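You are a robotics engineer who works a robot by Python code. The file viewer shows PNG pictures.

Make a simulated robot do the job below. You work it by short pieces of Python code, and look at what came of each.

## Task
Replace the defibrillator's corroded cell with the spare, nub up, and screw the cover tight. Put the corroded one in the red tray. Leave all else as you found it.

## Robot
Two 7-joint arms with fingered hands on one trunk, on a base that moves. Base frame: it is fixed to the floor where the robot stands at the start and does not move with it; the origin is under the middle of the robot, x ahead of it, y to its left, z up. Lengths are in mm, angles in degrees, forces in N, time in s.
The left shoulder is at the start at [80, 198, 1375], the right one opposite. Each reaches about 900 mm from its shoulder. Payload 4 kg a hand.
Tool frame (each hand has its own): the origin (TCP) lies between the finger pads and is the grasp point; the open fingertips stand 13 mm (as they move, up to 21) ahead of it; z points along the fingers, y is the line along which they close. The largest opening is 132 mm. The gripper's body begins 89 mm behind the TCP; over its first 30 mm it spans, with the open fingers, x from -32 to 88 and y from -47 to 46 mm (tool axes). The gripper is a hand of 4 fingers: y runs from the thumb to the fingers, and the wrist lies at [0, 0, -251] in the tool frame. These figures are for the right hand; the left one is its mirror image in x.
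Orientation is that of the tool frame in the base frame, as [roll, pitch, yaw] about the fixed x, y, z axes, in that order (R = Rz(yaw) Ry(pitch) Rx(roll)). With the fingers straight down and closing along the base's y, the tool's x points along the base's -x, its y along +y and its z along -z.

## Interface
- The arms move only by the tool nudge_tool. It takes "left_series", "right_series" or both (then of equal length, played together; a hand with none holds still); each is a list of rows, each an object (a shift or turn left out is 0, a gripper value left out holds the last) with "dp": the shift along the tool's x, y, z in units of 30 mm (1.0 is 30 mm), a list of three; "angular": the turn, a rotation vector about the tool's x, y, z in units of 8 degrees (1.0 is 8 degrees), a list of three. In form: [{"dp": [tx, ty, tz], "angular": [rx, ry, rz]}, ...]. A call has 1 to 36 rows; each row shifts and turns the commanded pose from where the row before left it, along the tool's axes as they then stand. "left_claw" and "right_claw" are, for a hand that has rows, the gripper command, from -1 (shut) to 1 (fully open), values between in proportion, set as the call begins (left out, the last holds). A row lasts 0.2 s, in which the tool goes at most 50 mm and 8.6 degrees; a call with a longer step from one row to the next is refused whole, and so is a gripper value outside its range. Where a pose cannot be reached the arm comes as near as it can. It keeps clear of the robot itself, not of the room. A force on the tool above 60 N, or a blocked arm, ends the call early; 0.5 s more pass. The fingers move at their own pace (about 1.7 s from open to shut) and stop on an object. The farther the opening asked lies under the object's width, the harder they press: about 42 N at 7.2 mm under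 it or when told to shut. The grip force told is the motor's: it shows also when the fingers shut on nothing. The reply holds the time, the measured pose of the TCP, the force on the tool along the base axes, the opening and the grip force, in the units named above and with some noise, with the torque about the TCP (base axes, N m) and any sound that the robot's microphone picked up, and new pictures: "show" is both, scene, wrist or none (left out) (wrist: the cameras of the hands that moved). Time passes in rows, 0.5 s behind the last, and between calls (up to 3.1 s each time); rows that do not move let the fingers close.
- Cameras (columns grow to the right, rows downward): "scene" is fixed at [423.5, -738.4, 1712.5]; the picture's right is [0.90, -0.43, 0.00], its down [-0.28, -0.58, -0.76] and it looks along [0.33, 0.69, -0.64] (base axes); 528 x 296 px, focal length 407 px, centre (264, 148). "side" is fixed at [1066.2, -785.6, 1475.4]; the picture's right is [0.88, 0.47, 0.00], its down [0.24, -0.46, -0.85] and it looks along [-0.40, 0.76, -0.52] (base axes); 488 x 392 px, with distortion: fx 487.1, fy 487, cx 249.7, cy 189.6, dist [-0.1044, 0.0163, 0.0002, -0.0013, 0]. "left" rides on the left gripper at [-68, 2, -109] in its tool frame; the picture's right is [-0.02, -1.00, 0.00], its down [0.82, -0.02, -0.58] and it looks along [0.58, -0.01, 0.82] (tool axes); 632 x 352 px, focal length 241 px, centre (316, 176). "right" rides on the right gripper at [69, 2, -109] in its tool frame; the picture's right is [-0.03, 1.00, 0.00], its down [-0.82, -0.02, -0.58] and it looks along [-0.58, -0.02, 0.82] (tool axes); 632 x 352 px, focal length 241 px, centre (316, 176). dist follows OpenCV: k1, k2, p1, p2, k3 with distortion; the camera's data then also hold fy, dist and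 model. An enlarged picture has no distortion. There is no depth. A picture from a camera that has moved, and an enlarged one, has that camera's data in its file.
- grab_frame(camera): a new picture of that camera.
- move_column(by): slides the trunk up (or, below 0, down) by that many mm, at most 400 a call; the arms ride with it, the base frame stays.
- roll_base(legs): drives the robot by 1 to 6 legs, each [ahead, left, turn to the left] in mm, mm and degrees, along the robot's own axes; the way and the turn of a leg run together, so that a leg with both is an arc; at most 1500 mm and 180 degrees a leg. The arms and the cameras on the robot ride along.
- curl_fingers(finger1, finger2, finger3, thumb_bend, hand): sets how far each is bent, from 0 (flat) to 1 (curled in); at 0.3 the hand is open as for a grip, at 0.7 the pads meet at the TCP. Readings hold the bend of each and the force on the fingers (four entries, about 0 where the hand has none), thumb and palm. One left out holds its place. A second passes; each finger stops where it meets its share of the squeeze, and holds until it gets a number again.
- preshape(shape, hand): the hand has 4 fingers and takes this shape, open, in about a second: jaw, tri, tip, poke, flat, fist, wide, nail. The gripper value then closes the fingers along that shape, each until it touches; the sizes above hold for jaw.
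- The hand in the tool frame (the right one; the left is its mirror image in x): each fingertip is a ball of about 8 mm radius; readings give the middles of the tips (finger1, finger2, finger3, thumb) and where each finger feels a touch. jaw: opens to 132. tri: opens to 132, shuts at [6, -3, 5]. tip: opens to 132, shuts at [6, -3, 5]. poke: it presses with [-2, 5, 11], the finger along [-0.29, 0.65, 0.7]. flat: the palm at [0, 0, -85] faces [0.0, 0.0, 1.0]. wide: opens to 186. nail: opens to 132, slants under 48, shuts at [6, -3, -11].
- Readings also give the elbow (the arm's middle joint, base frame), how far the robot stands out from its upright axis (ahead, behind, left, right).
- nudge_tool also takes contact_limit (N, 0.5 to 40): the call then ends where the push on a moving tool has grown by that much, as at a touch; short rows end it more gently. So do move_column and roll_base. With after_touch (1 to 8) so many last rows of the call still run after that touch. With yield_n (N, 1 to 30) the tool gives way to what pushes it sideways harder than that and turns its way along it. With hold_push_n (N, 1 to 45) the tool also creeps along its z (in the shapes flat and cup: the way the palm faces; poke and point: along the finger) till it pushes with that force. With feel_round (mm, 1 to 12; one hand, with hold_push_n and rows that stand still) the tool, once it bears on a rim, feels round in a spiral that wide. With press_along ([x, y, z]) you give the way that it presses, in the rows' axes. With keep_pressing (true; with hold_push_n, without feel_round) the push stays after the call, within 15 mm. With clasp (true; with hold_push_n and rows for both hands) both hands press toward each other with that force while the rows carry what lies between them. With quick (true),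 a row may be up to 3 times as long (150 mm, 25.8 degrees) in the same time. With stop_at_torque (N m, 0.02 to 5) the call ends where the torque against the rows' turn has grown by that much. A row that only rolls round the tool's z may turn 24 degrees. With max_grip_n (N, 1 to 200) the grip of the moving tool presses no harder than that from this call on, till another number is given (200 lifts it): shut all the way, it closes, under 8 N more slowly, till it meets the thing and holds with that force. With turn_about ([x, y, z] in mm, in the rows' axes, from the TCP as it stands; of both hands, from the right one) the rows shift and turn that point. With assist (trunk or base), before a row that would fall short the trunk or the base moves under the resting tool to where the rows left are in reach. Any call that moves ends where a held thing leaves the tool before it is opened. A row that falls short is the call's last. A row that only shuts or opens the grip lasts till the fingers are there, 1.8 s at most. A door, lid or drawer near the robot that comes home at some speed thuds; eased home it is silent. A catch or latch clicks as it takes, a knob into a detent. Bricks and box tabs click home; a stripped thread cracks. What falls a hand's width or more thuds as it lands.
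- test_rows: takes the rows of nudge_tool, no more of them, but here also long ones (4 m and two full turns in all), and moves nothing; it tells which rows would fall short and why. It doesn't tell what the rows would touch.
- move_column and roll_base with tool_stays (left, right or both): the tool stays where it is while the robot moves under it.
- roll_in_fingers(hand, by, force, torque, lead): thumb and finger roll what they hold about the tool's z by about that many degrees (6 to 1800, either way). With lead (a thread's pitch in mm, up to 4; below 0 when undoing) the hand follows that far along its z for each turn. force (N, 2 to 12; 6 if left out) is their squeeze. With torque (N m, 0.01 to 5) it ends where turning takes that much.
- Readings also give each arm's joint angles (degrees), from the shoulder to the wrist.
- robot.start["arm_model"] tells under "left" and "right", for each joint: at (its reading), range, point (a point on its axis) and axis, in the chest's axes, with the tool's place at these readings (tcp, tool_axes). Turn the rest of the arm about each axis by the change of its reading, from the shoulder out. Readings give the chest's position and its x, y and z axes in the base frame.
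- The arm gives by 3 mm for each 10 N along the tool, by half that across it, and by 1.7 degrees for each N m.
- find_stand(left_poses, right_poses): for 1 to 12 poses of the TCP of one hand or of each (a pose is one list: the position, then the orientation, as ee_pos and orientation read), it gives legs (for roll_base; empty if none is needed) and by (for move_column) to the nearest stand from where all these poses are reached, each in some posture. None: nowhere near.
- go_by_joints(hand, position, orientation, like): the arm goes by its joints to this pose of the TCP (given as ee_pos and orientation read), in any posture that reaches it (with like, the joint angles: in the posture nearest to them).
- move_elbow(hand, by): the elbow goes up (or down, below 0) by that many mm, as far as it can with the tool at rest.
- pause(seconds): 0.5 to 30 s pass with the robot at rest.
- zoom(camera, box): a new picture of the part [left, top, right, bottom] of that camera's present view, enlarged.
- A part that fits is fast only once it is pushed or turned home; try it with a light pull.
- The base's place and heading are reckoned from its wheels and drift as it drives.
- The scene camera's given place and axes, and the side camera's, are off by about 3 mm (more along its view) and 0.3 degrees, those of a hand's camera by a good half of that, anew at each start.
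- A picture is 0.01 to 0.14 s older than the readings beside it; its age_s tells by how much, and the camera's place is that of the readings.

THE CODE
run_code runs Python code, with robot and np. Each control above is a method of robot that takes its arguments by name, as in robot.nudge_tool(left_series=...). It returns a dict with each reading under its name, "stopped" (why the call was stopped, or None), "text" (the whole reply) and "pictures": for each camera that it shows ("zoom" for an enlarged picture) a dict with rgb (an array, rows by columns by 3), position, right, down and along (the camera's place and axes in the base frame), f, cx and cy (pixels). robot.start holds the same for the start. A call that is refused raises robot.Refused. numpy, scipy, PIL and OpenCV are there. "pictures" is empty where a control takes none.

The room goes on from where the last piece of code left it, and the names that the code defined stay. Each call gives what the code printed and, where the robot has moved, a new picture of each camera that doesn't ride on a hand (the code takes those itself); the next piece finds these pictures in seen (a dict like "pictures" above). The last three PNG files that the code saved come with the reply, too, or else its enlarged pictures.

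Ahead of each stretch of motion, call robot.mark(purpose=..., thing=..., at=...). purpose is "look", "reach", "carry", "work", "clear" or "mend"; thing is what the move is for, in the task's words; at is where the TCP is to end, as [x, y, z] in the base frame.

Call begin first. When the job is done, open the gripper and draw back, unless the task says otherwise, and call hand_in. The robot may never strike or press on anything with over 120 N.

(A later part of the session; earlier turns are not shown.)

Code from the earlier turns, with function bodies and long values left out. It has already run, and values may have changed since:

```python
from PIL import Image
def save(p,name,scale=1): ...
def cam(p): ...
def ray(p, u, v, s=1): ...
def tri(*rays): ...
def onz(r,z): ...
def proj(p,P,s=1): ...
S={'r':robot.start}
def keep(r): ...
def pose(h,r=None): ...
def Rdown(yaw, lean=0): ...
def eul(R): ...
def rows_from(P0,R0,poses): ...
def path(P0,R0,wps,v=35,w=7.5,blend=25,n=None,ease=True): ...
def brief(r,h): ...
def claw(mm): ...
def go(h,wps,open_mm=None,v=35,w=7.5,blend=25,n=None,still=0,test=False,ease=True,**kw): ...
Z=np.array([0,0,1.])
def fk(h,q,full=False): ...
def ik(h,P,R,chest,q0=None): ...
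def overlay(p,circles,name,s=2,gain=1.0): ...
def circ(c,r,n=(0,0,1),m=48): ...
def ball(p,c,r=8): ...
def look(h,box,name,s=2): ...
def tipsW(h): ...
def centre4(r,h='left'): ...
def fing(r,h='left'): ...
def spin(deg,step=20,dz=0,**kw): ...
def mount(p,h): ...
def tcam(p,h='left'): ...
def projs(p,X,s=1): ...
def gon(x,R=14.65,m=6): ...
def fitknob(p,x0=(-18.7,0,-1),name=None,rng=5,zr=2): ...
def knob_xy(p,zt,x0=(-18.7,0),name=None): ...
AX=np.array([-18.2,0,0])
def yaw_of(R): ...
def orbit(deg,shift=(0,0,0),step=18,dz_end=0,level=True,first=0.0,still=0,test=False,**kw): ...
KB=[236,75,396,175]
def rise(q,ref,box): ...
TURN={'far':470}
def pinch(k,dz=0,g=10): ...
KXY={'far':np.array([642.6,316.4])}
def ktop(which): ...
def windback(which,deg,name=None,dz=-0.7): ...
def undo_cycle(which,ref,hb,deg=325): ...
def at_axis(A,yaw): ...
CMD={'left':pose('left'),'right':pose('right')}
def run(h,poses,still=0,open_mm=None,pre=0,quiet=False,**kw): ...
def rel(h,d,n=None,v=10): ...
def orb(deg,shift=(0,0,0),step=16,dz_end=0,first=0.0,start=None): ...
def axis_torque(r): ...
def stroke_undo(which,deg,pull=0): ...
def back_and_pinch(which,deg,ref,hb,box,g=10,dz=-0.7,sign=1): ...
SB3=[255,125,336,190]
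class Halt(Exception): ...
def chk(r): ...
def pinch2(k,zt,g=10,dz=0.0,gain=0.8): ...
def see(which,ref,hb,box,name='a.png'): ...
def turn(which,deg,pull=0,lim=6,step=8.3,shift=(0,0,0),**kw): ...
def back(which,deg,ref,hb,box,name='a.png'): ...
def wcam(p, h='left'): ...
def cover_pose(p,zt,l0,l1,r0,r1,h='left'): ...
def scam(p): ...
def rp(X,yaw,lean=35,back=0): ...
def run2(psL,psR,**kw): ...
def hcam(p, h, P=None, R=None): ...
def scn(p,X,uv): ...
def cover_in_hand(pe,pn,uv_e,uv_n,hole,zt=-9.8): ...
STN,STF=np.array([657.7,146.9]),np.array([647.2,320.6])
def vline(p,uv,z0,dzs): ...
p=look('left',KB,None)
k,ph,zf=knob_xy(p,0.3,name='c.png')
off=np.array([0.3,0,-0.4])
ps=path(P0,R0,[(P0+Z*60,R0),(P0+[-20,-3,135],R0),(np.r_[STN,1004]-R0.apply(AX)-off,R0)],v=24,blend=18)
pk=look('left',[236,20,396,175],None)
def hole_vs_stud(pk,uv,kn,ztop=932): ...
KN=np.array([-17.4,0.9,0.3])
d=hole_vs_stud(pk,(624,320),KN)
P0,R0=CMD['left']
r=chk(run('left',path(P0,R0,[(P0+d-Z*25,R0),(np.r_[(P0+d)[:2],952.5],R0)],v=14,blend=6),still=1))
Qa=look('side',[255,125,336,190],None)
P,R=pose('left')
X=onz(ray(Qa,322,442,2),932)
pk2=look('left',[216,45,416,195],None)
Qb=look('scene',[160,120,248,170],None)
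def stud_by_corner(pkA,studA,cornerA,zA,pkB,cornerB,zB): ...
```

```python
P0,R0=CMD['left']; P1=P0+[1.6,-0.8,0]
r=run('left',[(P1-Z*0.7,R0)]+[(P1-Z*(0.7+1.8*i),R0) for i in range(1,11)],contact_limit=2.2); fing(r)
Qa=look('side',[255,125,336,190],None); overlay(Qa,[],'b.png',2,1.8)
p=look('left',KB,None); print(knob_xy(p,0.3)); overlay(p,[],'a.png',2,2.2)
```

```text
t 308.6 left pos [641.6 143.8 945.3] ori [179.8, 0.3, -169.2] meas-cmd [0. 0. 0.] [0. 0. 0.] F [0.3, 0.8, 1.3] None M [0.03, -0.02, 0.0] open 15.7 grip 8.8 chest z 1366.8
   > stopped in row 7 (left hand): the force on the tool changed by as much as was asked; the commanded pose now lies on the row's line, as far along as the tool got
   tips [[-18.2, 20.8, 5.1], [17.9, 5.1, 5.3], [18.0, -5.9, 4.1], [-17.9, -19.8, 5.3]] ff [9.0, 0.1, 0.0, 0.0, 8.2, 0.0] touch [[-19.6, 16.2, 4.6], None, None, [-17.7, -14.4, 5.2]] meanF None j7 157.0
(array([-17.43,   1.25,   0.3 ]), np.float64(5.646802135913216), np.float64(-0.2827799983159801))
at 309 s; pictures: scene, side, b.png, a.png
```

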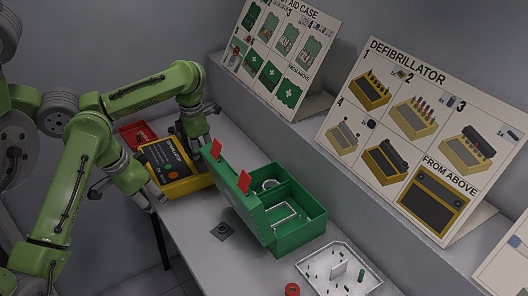

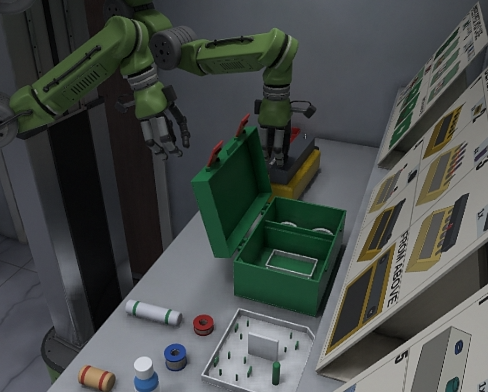

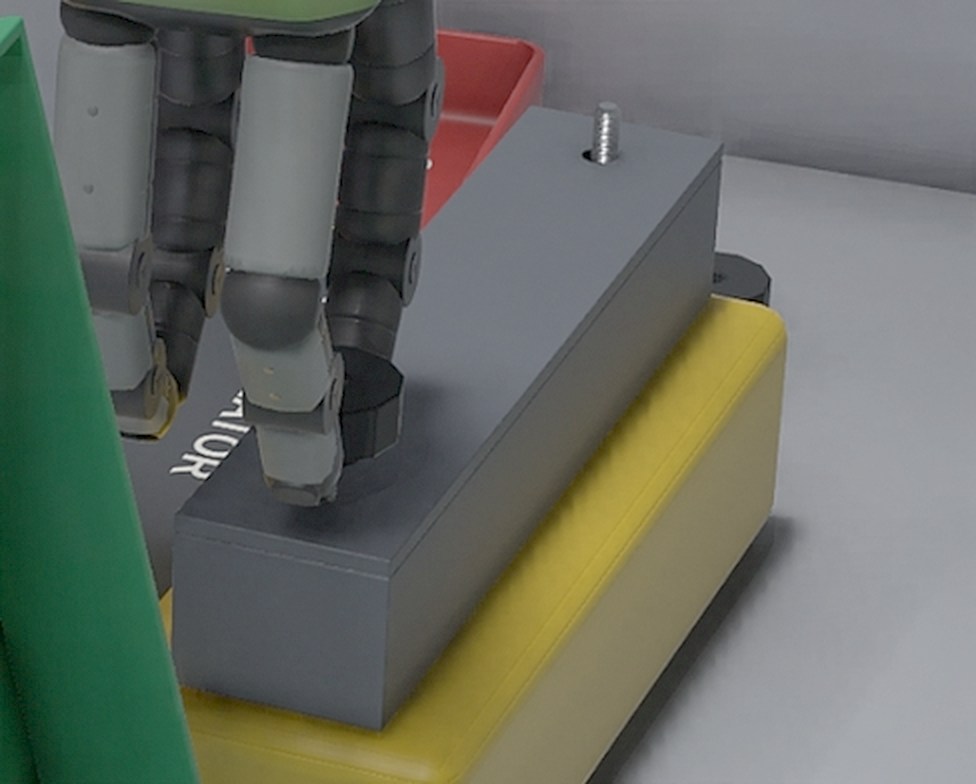

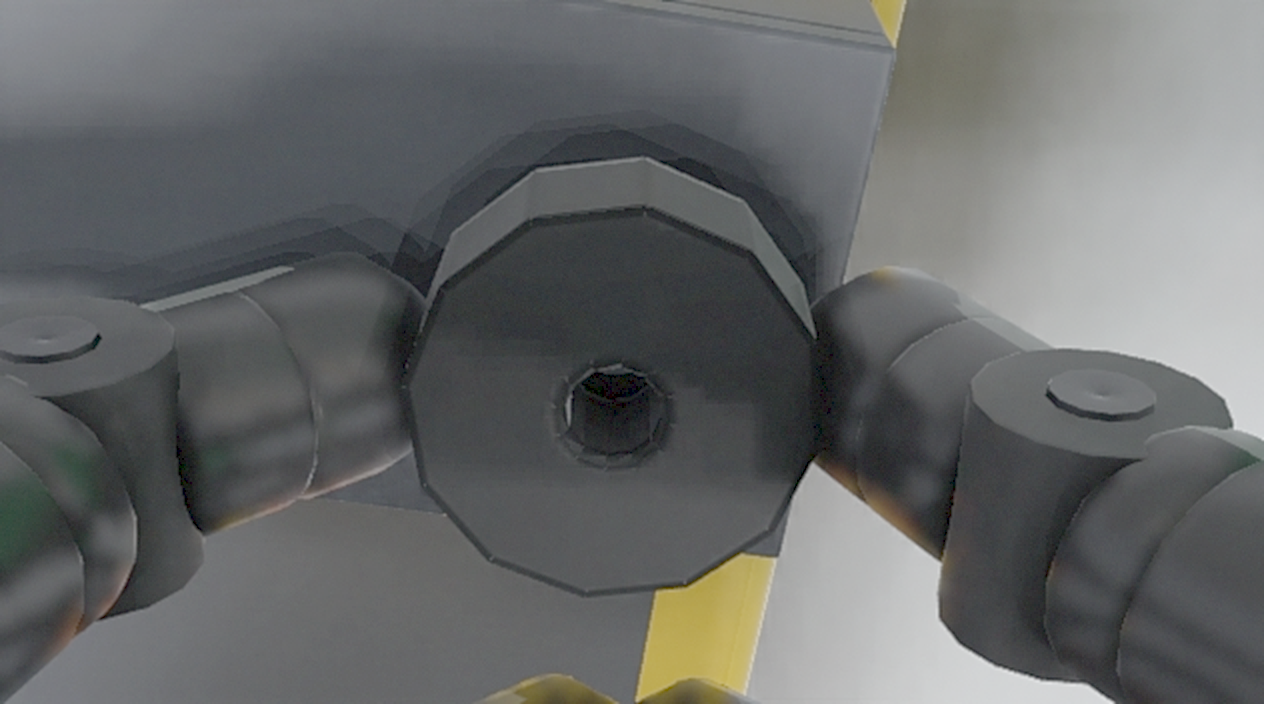

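```python
R=pose('left')[1]
for z in (944,945.3,946.5,948):
    b=hcam(p,'left',np.r_[0,0,z],R); c1=onz(ray(b,894,47,2),919.5); c2=onz(ray(b,778,556,2),919.5)
    print(z,np.linalg.norm(c1-c2),c1+[-22.7,17.5,0]-R.apply([-17.4,1.1,0]))
r=keep(robot.pause(seconds=0.5)); print(r['left_mean force'],r['left_moment'],r['left_ee_pos'])
```

```text
944 44.462225662725544 [  0.22   0.74 919.41]
945.3 44.89466417392577 [ -0.05   0.49 919.41]
946.5 45.29383818426447 [ -0.3    0.26 919.41]
948 45.79280569718782 [ -0.6   -0.03 919.41]
[-0.12, 0.76, 0.43] [0.03, 0.01, 0.04] [641.7, 143.7, 945.4]
at 309 s; pictures: scene, side
```

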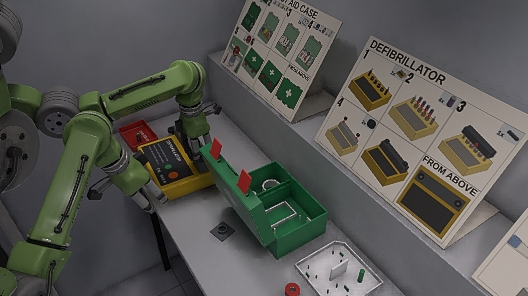

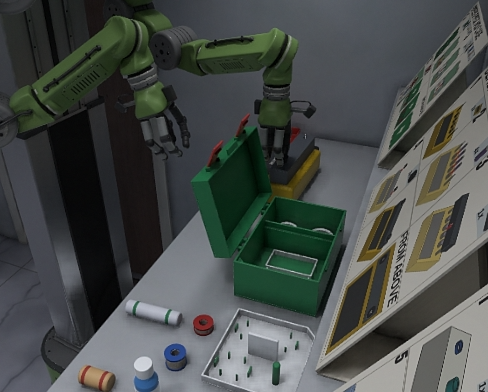

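```python
P0,R0=CMD['left']; P1=P0+[-0.3,0.6,0]
r=run('left',[(P1-Z*0.3,R0)]+[(P1-Z*(0.3+1.3*i),R0) for i in range(1,8)],contact_limit=3); fing(r)
Qa=look('side',[255,125,336,190],None); overlay(Qa,[],'b.png',2,1.8)
p=look('left',KB,None); print(knob_xy(p,0.3)); overlay(p,[],'a.png',2,2.2)
```

```text
t 311.4 left pos [641.4 143.3 937.5] ori [179.8, 0.3, -169.1] meas-cmd [0. 0. 0.] [0. 0. 0.] F [-0.6, 2.1, 0.4] None M [0.04, -0.01, 0.04] open 15.7 grip 9.4 chest z 1366.3
   > stopped in row 8 (left hand): the force on the tool changed by as much as was asked; the commanded pose now lies on the row's line, as far along as the tool got
   tips [[-18.2, 20.8, 5.1], [17.9, 5.1, 5.3], [18.0, -5.9, 4.1], [-17.9, -19.8, 5.3]] ff [10.1, 0.0, 0.0, 0.0, 7.6, 0.1] touch [[-19.4, 16.6, 5.4], None, None, [-17.6, -13.2, 5.3]] meanF None j7 156.3
(array([-17.12,   1.36,   0.3 ]), np.float64(7.900363948314707), np.float64(2.691036706848738))
at 311 s; pictures: scene, side, b.png, a.png
```

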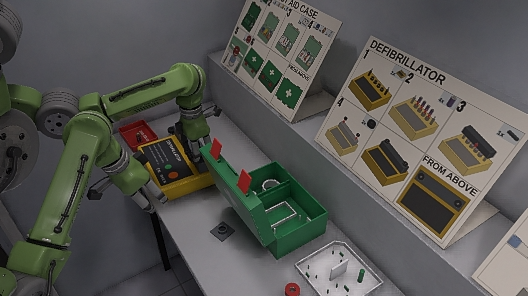

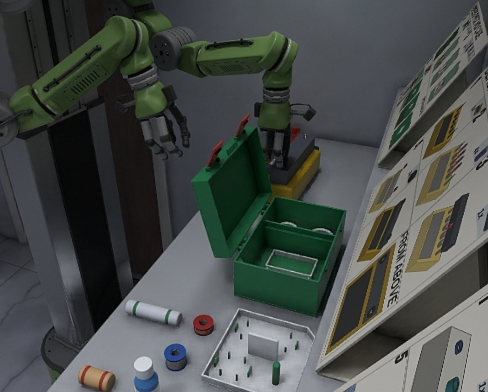

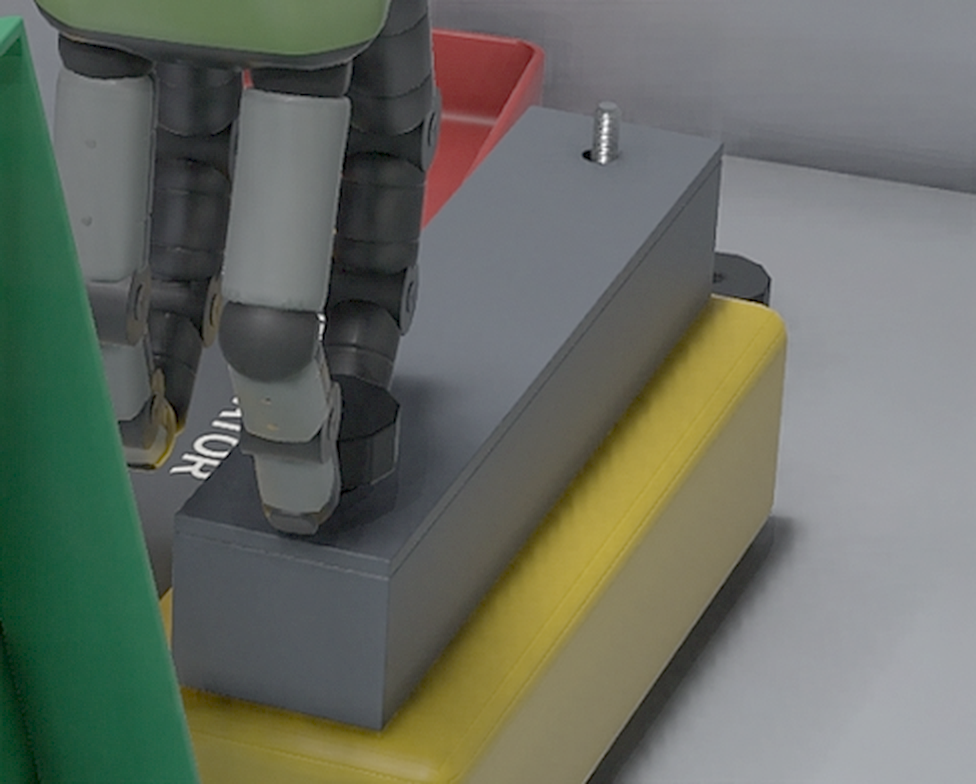

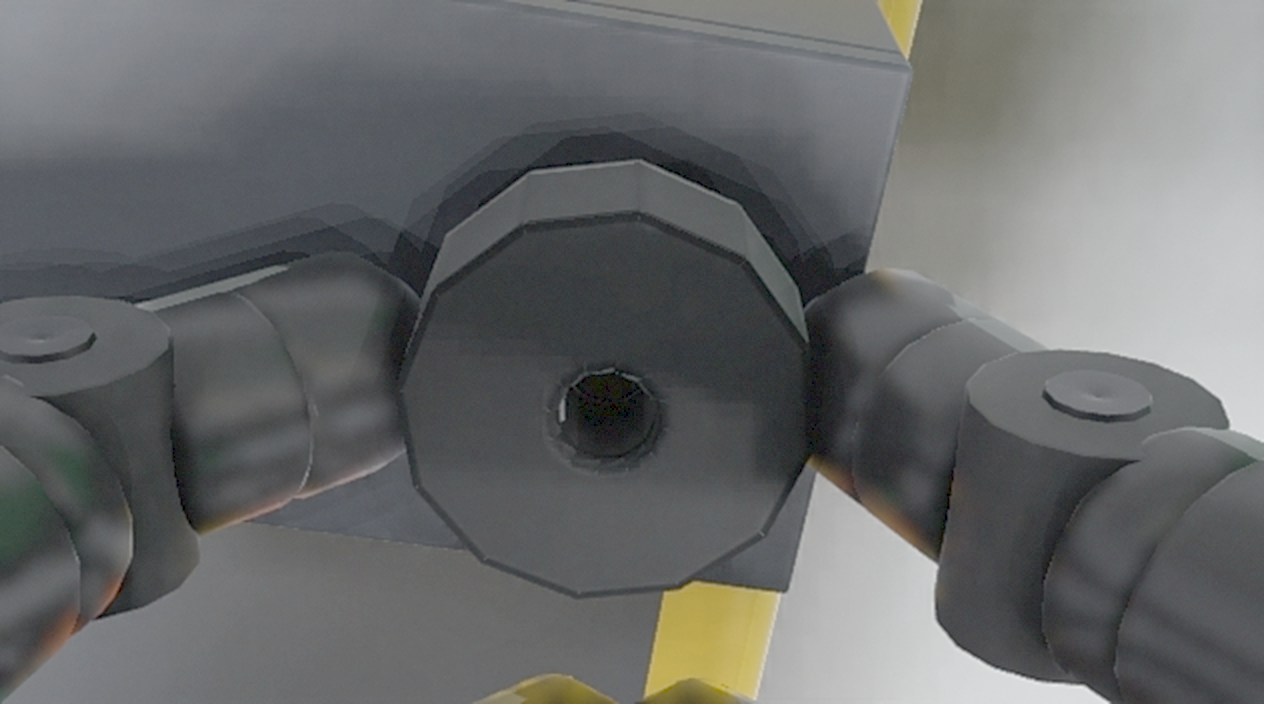

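```python
TURN['near']=1440; KXY['near']=np.array([658.2,148.8])
AX0=np.array([-18.2,0,0]); AX=np.array([-17.6,0.7,0])
robot.mark(purpose='work',thing="screw the near knob nut on",at=at_axis([*KXY['near'],938.5],-90)[0].tolist())
P0,R0=CMD['left']
ps=orb(280,(0,0,-0.8),step=8.3,start=(P0+[-0.3,1.0,-0.2],R0))
r=run('left',ps,contact_limit=6); fing(r); print(axis_torque(r))
if not r['stopped']: TURN['near']-=280
Qa=look('side',[255,125,336,190],None); overlay(Qa,[],'b.png',2,1.8); ref4=Qa
p=look('left',KB,None); P,R=pose('left'); print(knob_xy(p,P[2]-ktop('near'))); overlay(p,[],'a.png',2,2.2)
AX=AX0
```

```text
t 318.7 left pos [659.3 130.2 938.4] ori [-180.0, 0.3, -89.3] meas-cmd [ 0.07 -0.53  1.9 ] [ 0.  -0.2 -0.2] F [0.2, 0.9, -0.9] None M [-0.01, -0.02, 0.07] open 15.7 grip 9.0 chest z 1369.1
   tips [[-18.3, 20.0, 5.4], [17.9, 5.1, 5.3], [18.0, -5.9, 4.1], [-18.6, -20.5, 5.6]] ff [8.6, 0.1, 0.0, 0.0, 8.7, 0.0] touch [[-19.6, 15.2, 5.0], None, None, [-17.2, -13.8, 5.1]] meanF None j7 -103.9
0.074
(array([-17.54,   0.26,  -0.32]), np.float64(8.744412610744064), np.float64(2.265412889875183))
at 319 s; pictures: scene, side, b.png, a.png
```

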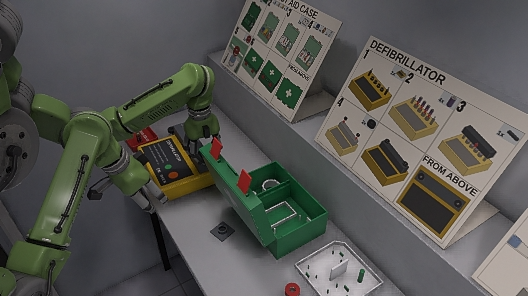

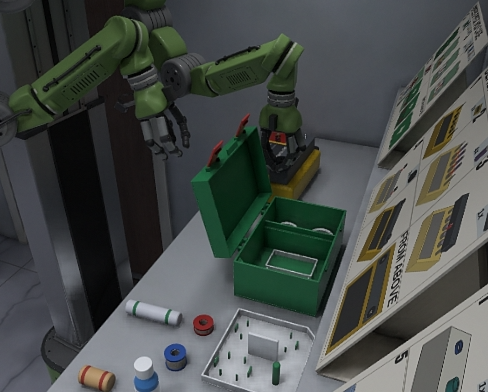

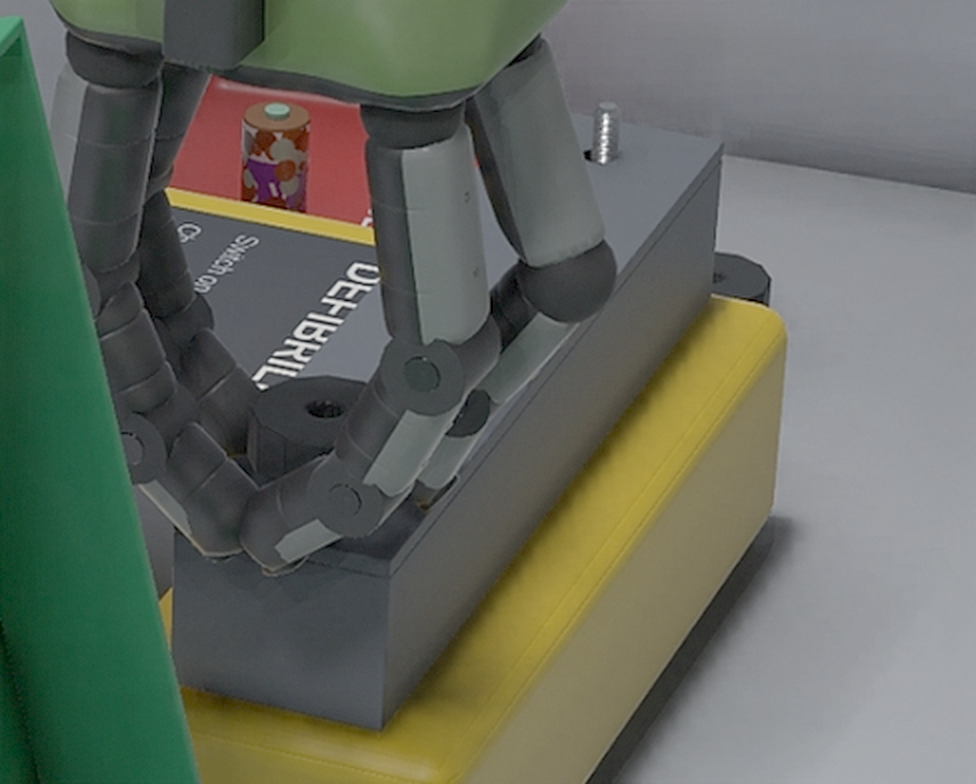

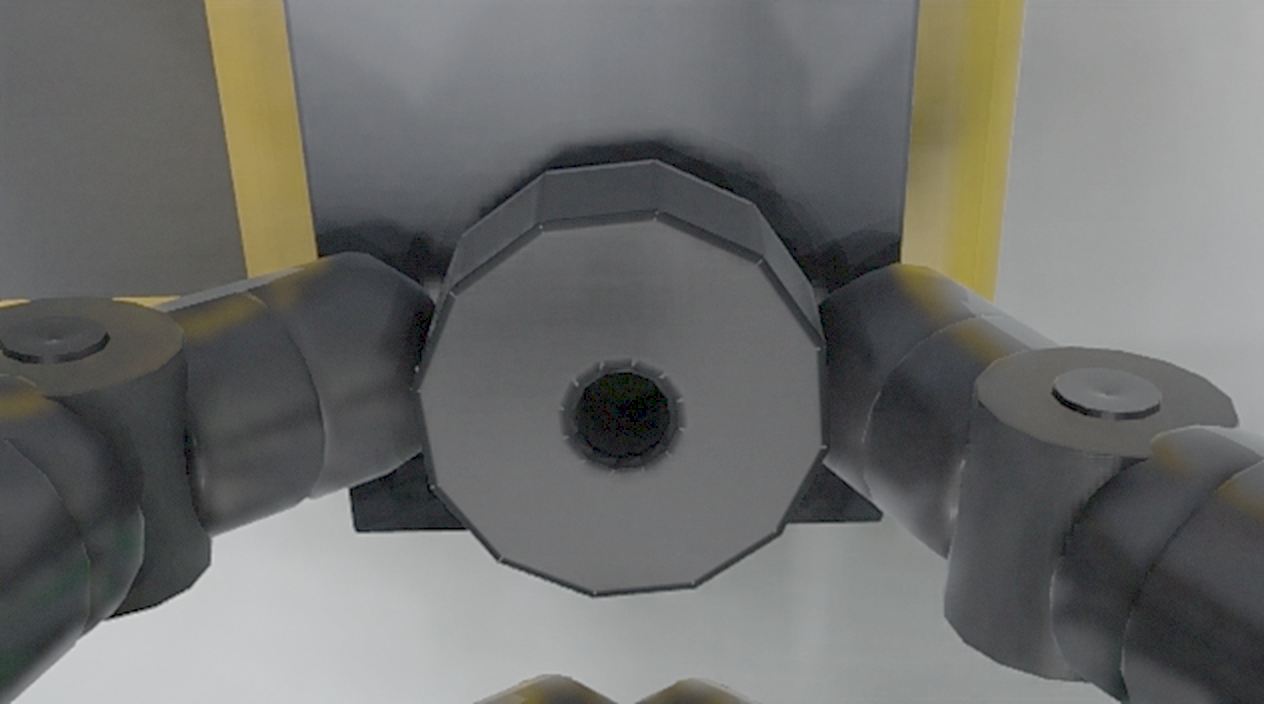

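```python
q=look('side',SB3,None); overlay(q,[],'b.png',2,1.8)
p=look('left',KB,None); overlay(p,[],'a.png',2,1.5)
s=robot.grab_frame(camera='scene'); print(s['text'][:300])
Image.fromarray(s['pictures']['scene']['rgb']).resize((1056,592),Image.LANCZOS).save('c.png')
print(S['r']['text'])
```

```text
taken
t: 318.7
left_ee_pos: [659.3, 130.2, 938.4]
left_orientation: [-180.0, 0.3, -89.3]
left_contact_force: [0.2, 0.9, -0.9]
left_moment: [-0.01, -0.02, 0.07]
left_opening: 15.7
left_finger_force: 9.0
left_shape: tip
left_bend: [0.63, 0.71, 0.71, 0.63]
left_finger forces: [8.6, 0.1, 0.0, 0.0, 8.7, 0.0]
left_fingertips: [[-18.3, 20.0, 5.4], [17.9, 5.1, 5.3], [18.0, -5.9, 4.1], [-18.6, -20.5, 5.6]]
left_touch: [[-19.6, 15.2, 5.0], -, -, [-17.2, -13.8, 5.1]]
left_joint angles: [-9.5, -8.5, 45.9, 77.9, 65.5, -154.7, -103.9]
left_elbow: [371.3, 179.1, 1094.4]
right_ee_pos: [477.9, -26.0, 1000.2]
right_orientation: [179.8, 20.2, -165.2]
right_contact_force: [0.6, 0.3, -0.3]
right_moment: [-0.01, 0.0, -0.02]
right_opening: 28.0
right_finger_force: 0.2
right_shape: tip
right_bend: [0.62, 0.61, 0.62, 0.62]
right_finger forces: [0.1, 0.0, 0.0, 0.0, 0.1, 0.0]
right_fingertips: [[18.5, 21.8, 5.0], [-17.7, 21.9, 4.7], [-18.2, -21.9, 4.9], [18.3, -22.0, 5.3]]
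right_joint angles: [-49.6, -54.7, 60.9, 115.1, 120.9, 130.9, 72.5]
right_elbow: [214.0, -262.9, 1108.1]
left joints allow a turn about the tool's z of: [70.0, -300.0]
trunk travel left (down, up): [-777.0, 63.0]
robot x, y, heading: [187.0, -4.9, -0.1]
stands out: [534.0, 275.0, 276.0, 388.0]
chest position: [186.7, -0.5, 1369.1]
chest axes: [[1.0, -0.0035, -0.0012], [0.0035, 1.0, 0.0002], [0.0012, -0.0002, 1.0]]
at 319 s; pictures: b.png, a.png, c.png
```

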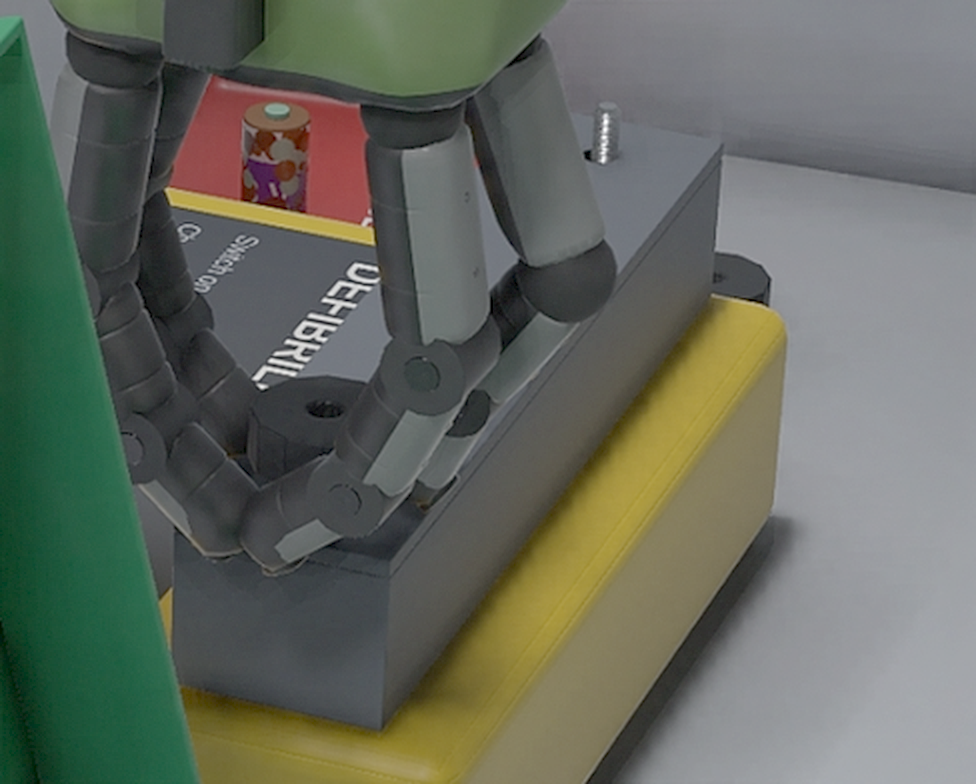

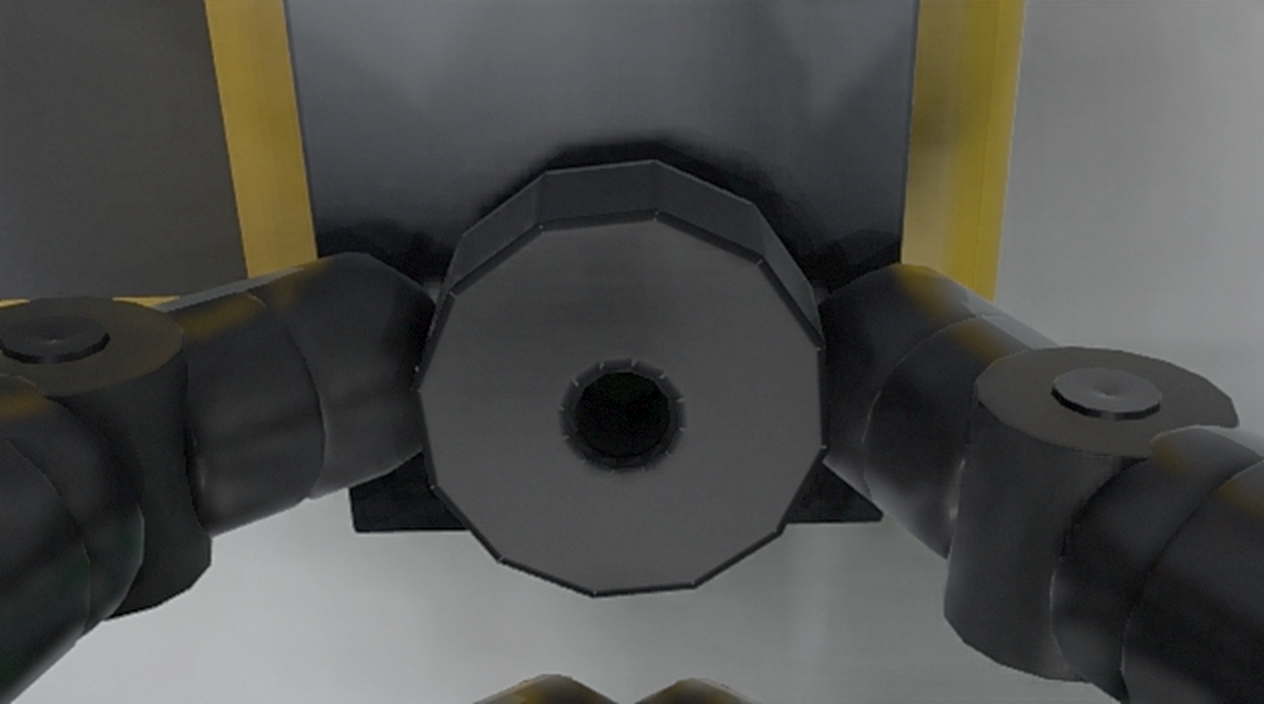

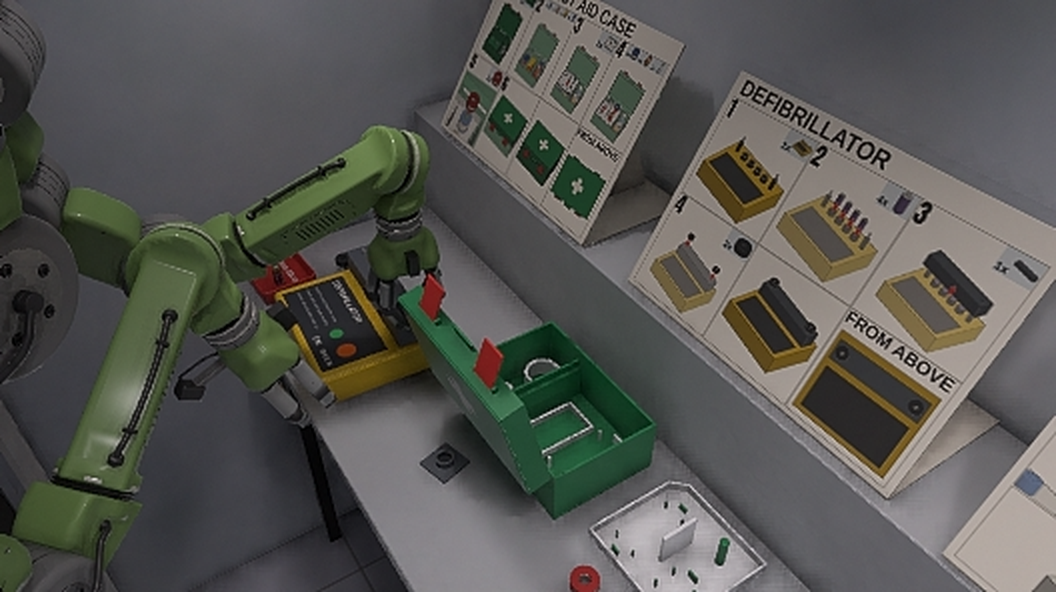

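```python
def back2(which,deg,name='a.png',lift=4):
    ps=orb(deg,step=12); n=len(ps)
    ps=[(P+Z*lift*min(1,(i+1)/2,(n-1-i)/3),R) for i,(P,R) in enumerate(ps)]
    r=chk(run('left',ps,pre=1,open_mm=44,quick=True,contact_limit=3))
    print('   free axis torque',axis_torque(r),'j7',r['left_joint angles'][6])
    P,R=pose('left'); zt=P[2]-ktop(which)
    p=look('left',KB,None); k,ph,zf=knob_xy(p,zt,name=name)
    print('   knob in tool',k,round(ph,1),round(zf,1),'base',P+R.apply(k),'after',TURN[which])
    if np.linalg.norm(k[:2]-AX[:2])>3.5: raise Halt('knob not where expected')
    return k,zt
robot.mark(purpose='work',thing="cover's near knob nut",at=[676,151,938])
k,zt=back2('near',-277)
q=look('side',SB3,None); overlay(q,[],'b.png',2,1.8)
```

```text
t 325.3 left pos [641.6 146.1 937.9] ori [179.9, 0.4, -172.3] meas-cmd [ 0.69 -0.32  1.4 ] [-0.09 -0.11 -0.2 ] F [0.3, -0.5, 0.4] None M [-0.01, -0.01, 0.01] open 44.6 grip 0.0 chest z 1362.5
   free axis torque 0.02 j7 148.3
   knob in tool [-17.41  -0.18  -0.82] 14.7 2.7 base [658.88 148.26 938.84] after 1160
at 325 s; pictures: scene, side, a.png, b.png
```

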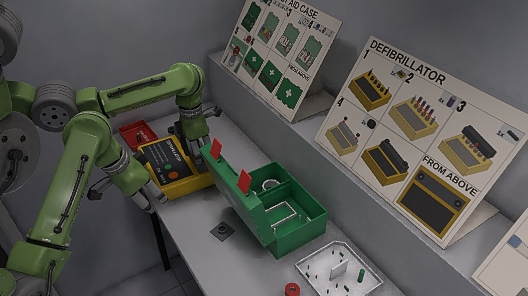

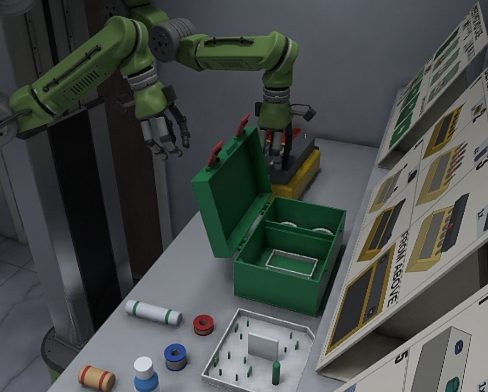

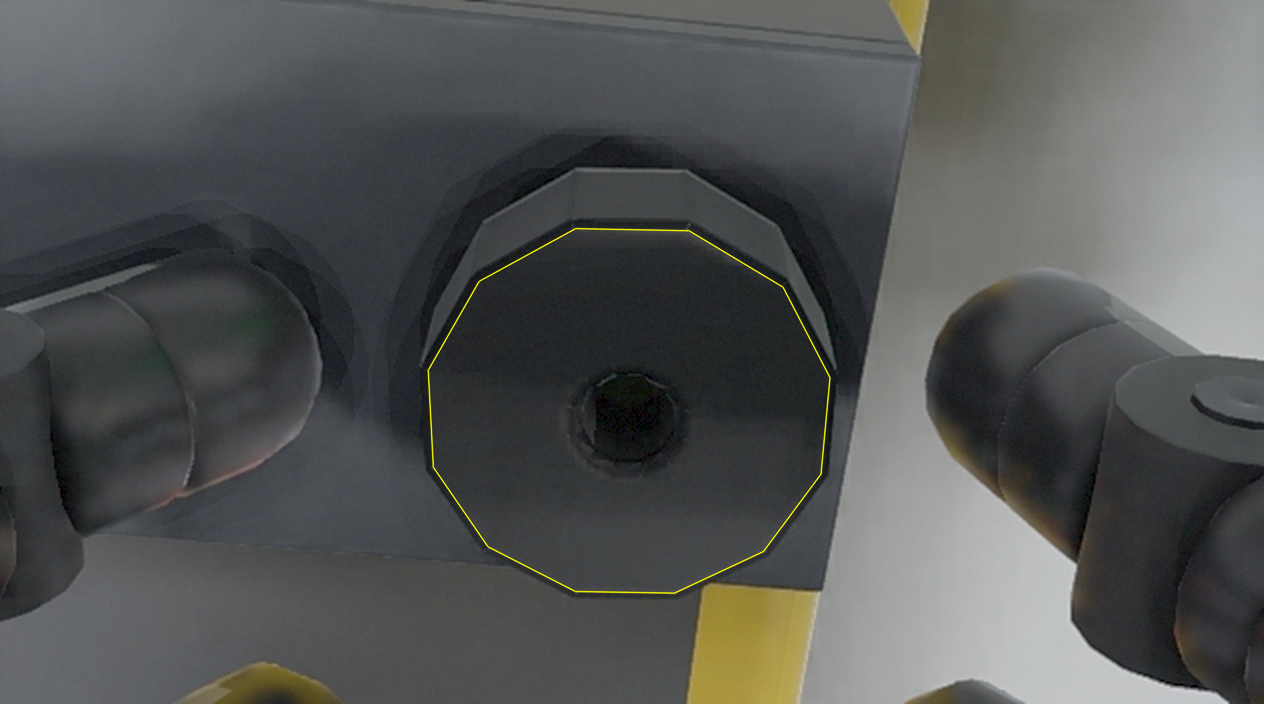

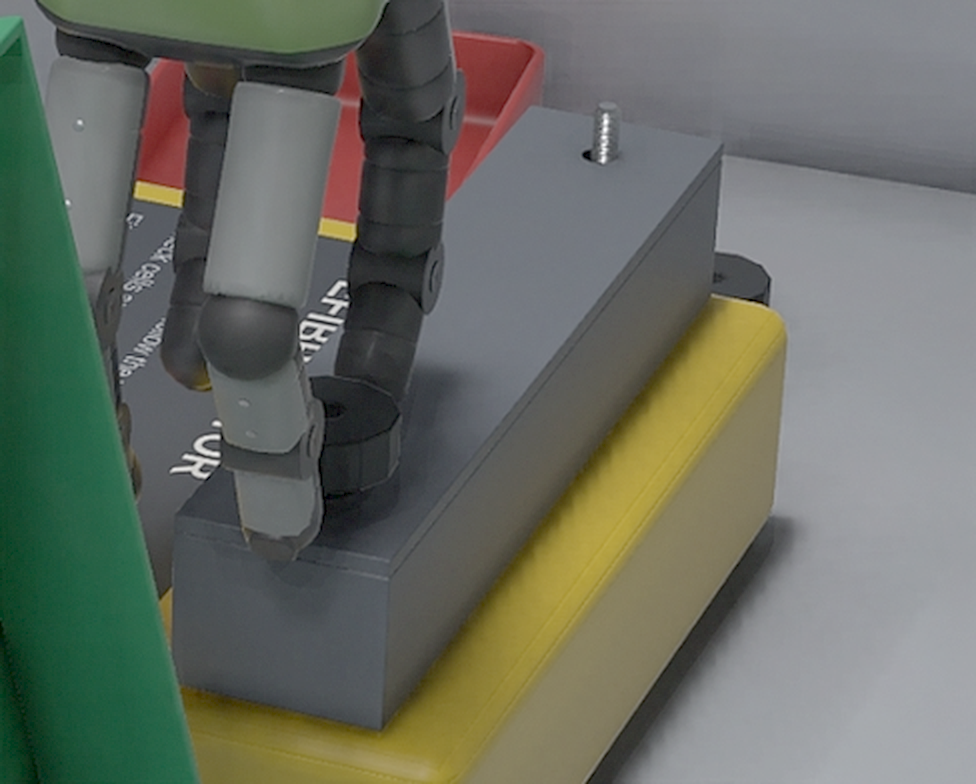

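```python
r=pinch2(k,zt,g=10,dz=-0.3); fing(r); print(axis_torque(r))
try:
    r=turn('near',300,stop_at_torque=0.16)
except Halt as e: print('HALT',e)
q5=look('side',SB3,None); overlay(q5,[],'b.png',2,1.8)
p=look('left',KB,None); overlay(p,[],'a.png',2,1.8)
print(rise(q5,ref4,[290,390,350,425]),TURN)
```

```text
t 327.6 left pos [641.5 146.4 937.6] ori [179.7, 0.4, -172.5] meas-cmd [1.19 0.2  0.79] [ 0.11 -0.09 -0.4 ] F [0.3, 1.0, -0.2] [-0.16, -0.02, 0.15] M [-0.01, 0.01, -0.01] open 15.9 grip 10.4 chest z 1362.5
   tips [[-17.9, 19.4, 5.2], [17.8, 5.8, 5.4], [18.8, -6.3, 4.4], [-18.9, -20.2, 4.9]] ff [9.0, 0.1, 0.0, 0.1, 9.0, 0.0] touch [[-18.3, 14.0, 4.8], None, None, [-18.4, -14.8, 5.1]] meanF [-0.16, -0.02, 0.15] j7 148.1
-0.027
Traceback (most recent call last):
  File "code96", line 4, in <module>
    r=turn('near',300,stop_at_torque=0.16)
  File "code47", line 6, in turn
    r=run('left',orb(deg,np.array(shift)+[0,0,-deg/360],dz_end=pull,step=step,first=0),contact_limit=lim,**kw); fing(r)
  File "code35", line 6, in run
    r=keep(getattr(robot,'nudge_tool')(**{h+'_series':rows},**kw))
           ~~~~~~~~~~~~~~~~~~~~~~~~~~~^^^^^^^^^^^^^^^^^^^^^^^^^^^
Refused: the rows must be a list of 1 to 36 entries
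at 328 s; pictures: scene, side
```

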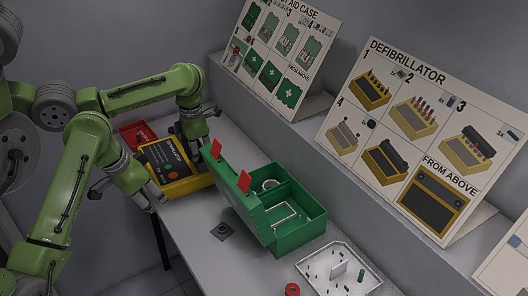

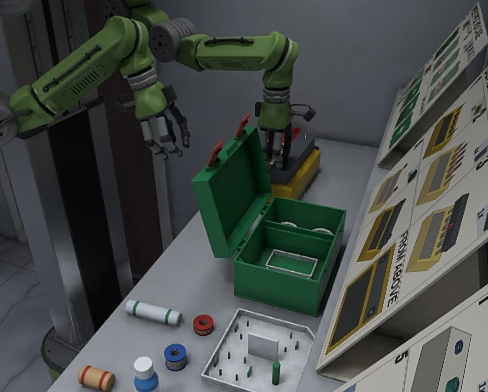

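```python
try:
    r=turn('near',298,step=8.55,stop_at_torque=0.16)
except Halt as e: print('HALT',e)
q5=look('side',SB3,None); overlay(q5,[],'b.png',2,1.8)
p=look('left',KB,None); overlay(p,[],'a.png',2,1.8)
print(rise(q5,ref4,[290,390,350,425]),TURN)
```

```text
t 335.5 left pos [652.7 130.2 937.4] ori [179.7, 0.1, -110.2] meas-cmd [ 0.62 -1.41  1.42] [-0.15  0.16 -0.1 ] F [0.6, 1.9, -0.6] None M [-0.03, 0.03, 0.06] open 15.1 grip 10.6 chest z 1365.5
   tips [[-17.9, 19.4, 5.2], [17.8, 5.8, 5.4], [18.8, -6.3, 4.4], [-18.9, -20.2, 4.9]] ff [9.2, 0.0, 0.0, 0.1, 9.3, 0.0] touch [[-18.3, 14.5, 4.9], None, None, [-17.3, -15.3, 4.8]] meanF None j7 -127.3
   turned 297.7 axis torque 0.058
(-2.42, -0.24, 0.35) {'far': 1730, 'near': np.float64(862.3)}
at 336 s; pictures: scene, side, b.png, a.png
```

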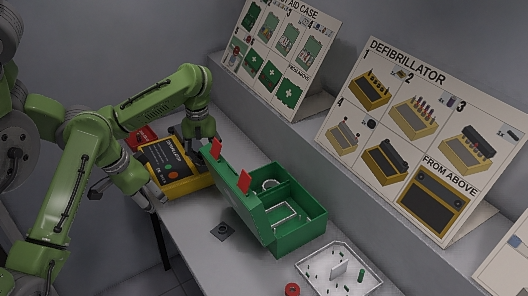

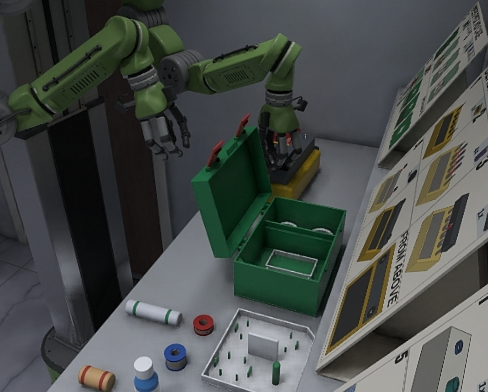

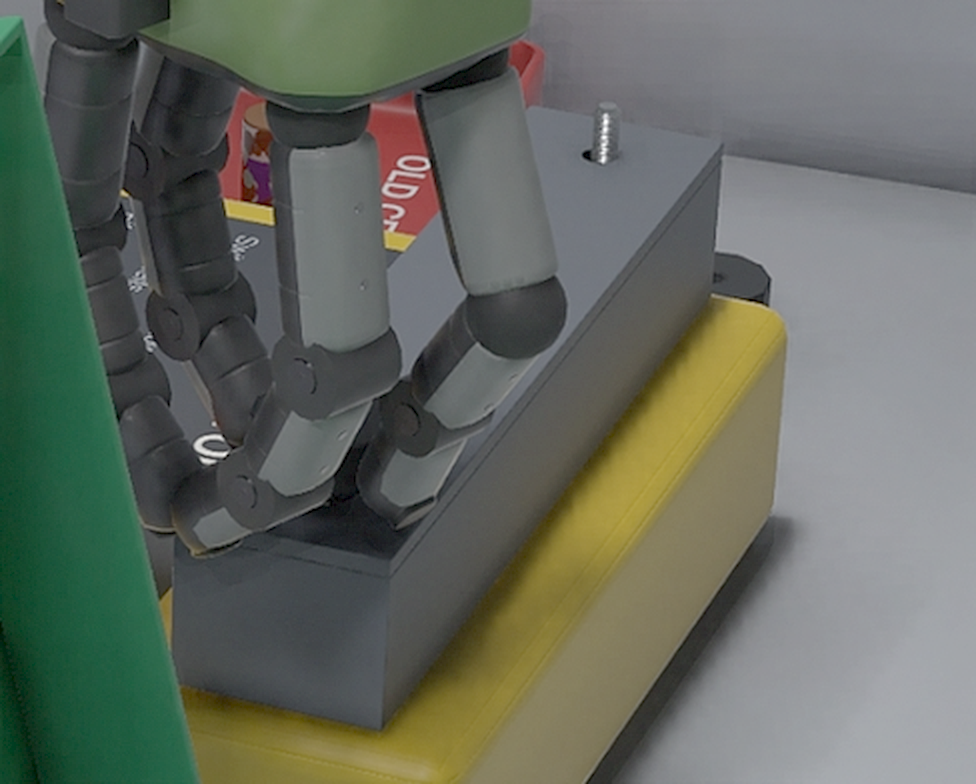

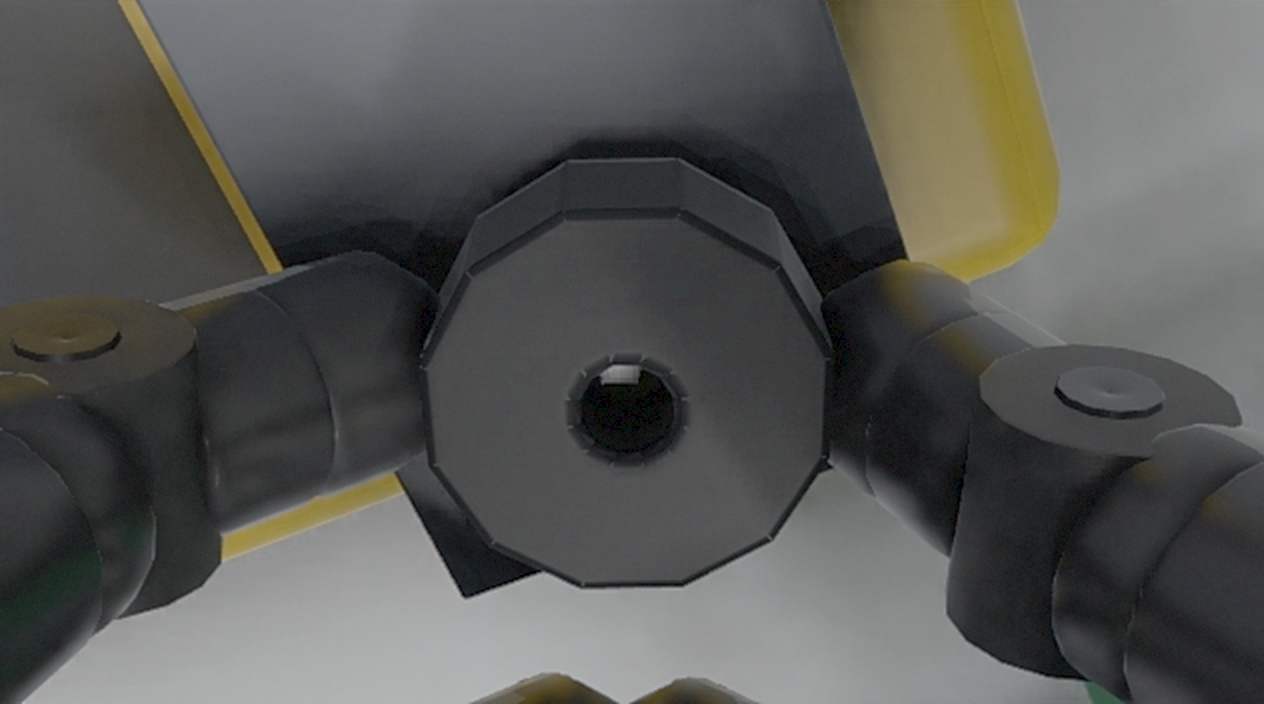

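```python
q188=q
k,zt=back2('near',-298)
q=look('side',SB3,None); overlay(q,[],'b.png',2,1.8)
print(rise(q,q188,[335,378,405,495]))
```

```text
t 342.4 left pos [639.1 146.  937.2] ori [179.9, 0.4, -172.0] meas-cmd [-1.21 -0.2   1.22] [-0.09 -0.11  0.1 ] F [-0.3, -0.8, -0.2] None M [-0.01, -0.02, -0.01] open 43.3 grip 0.0 chest z 1361.5
   free axis torque 0.004 j7 148.6
   knob in tool [-18.33  -0.1   -0.7 ] 10.8 1.4 base [657.26 148.45 938.02] after 862.3
(0.0, -0.86, 0.88)
at 342 s; pictures: scene, side, a.png, b.png
```

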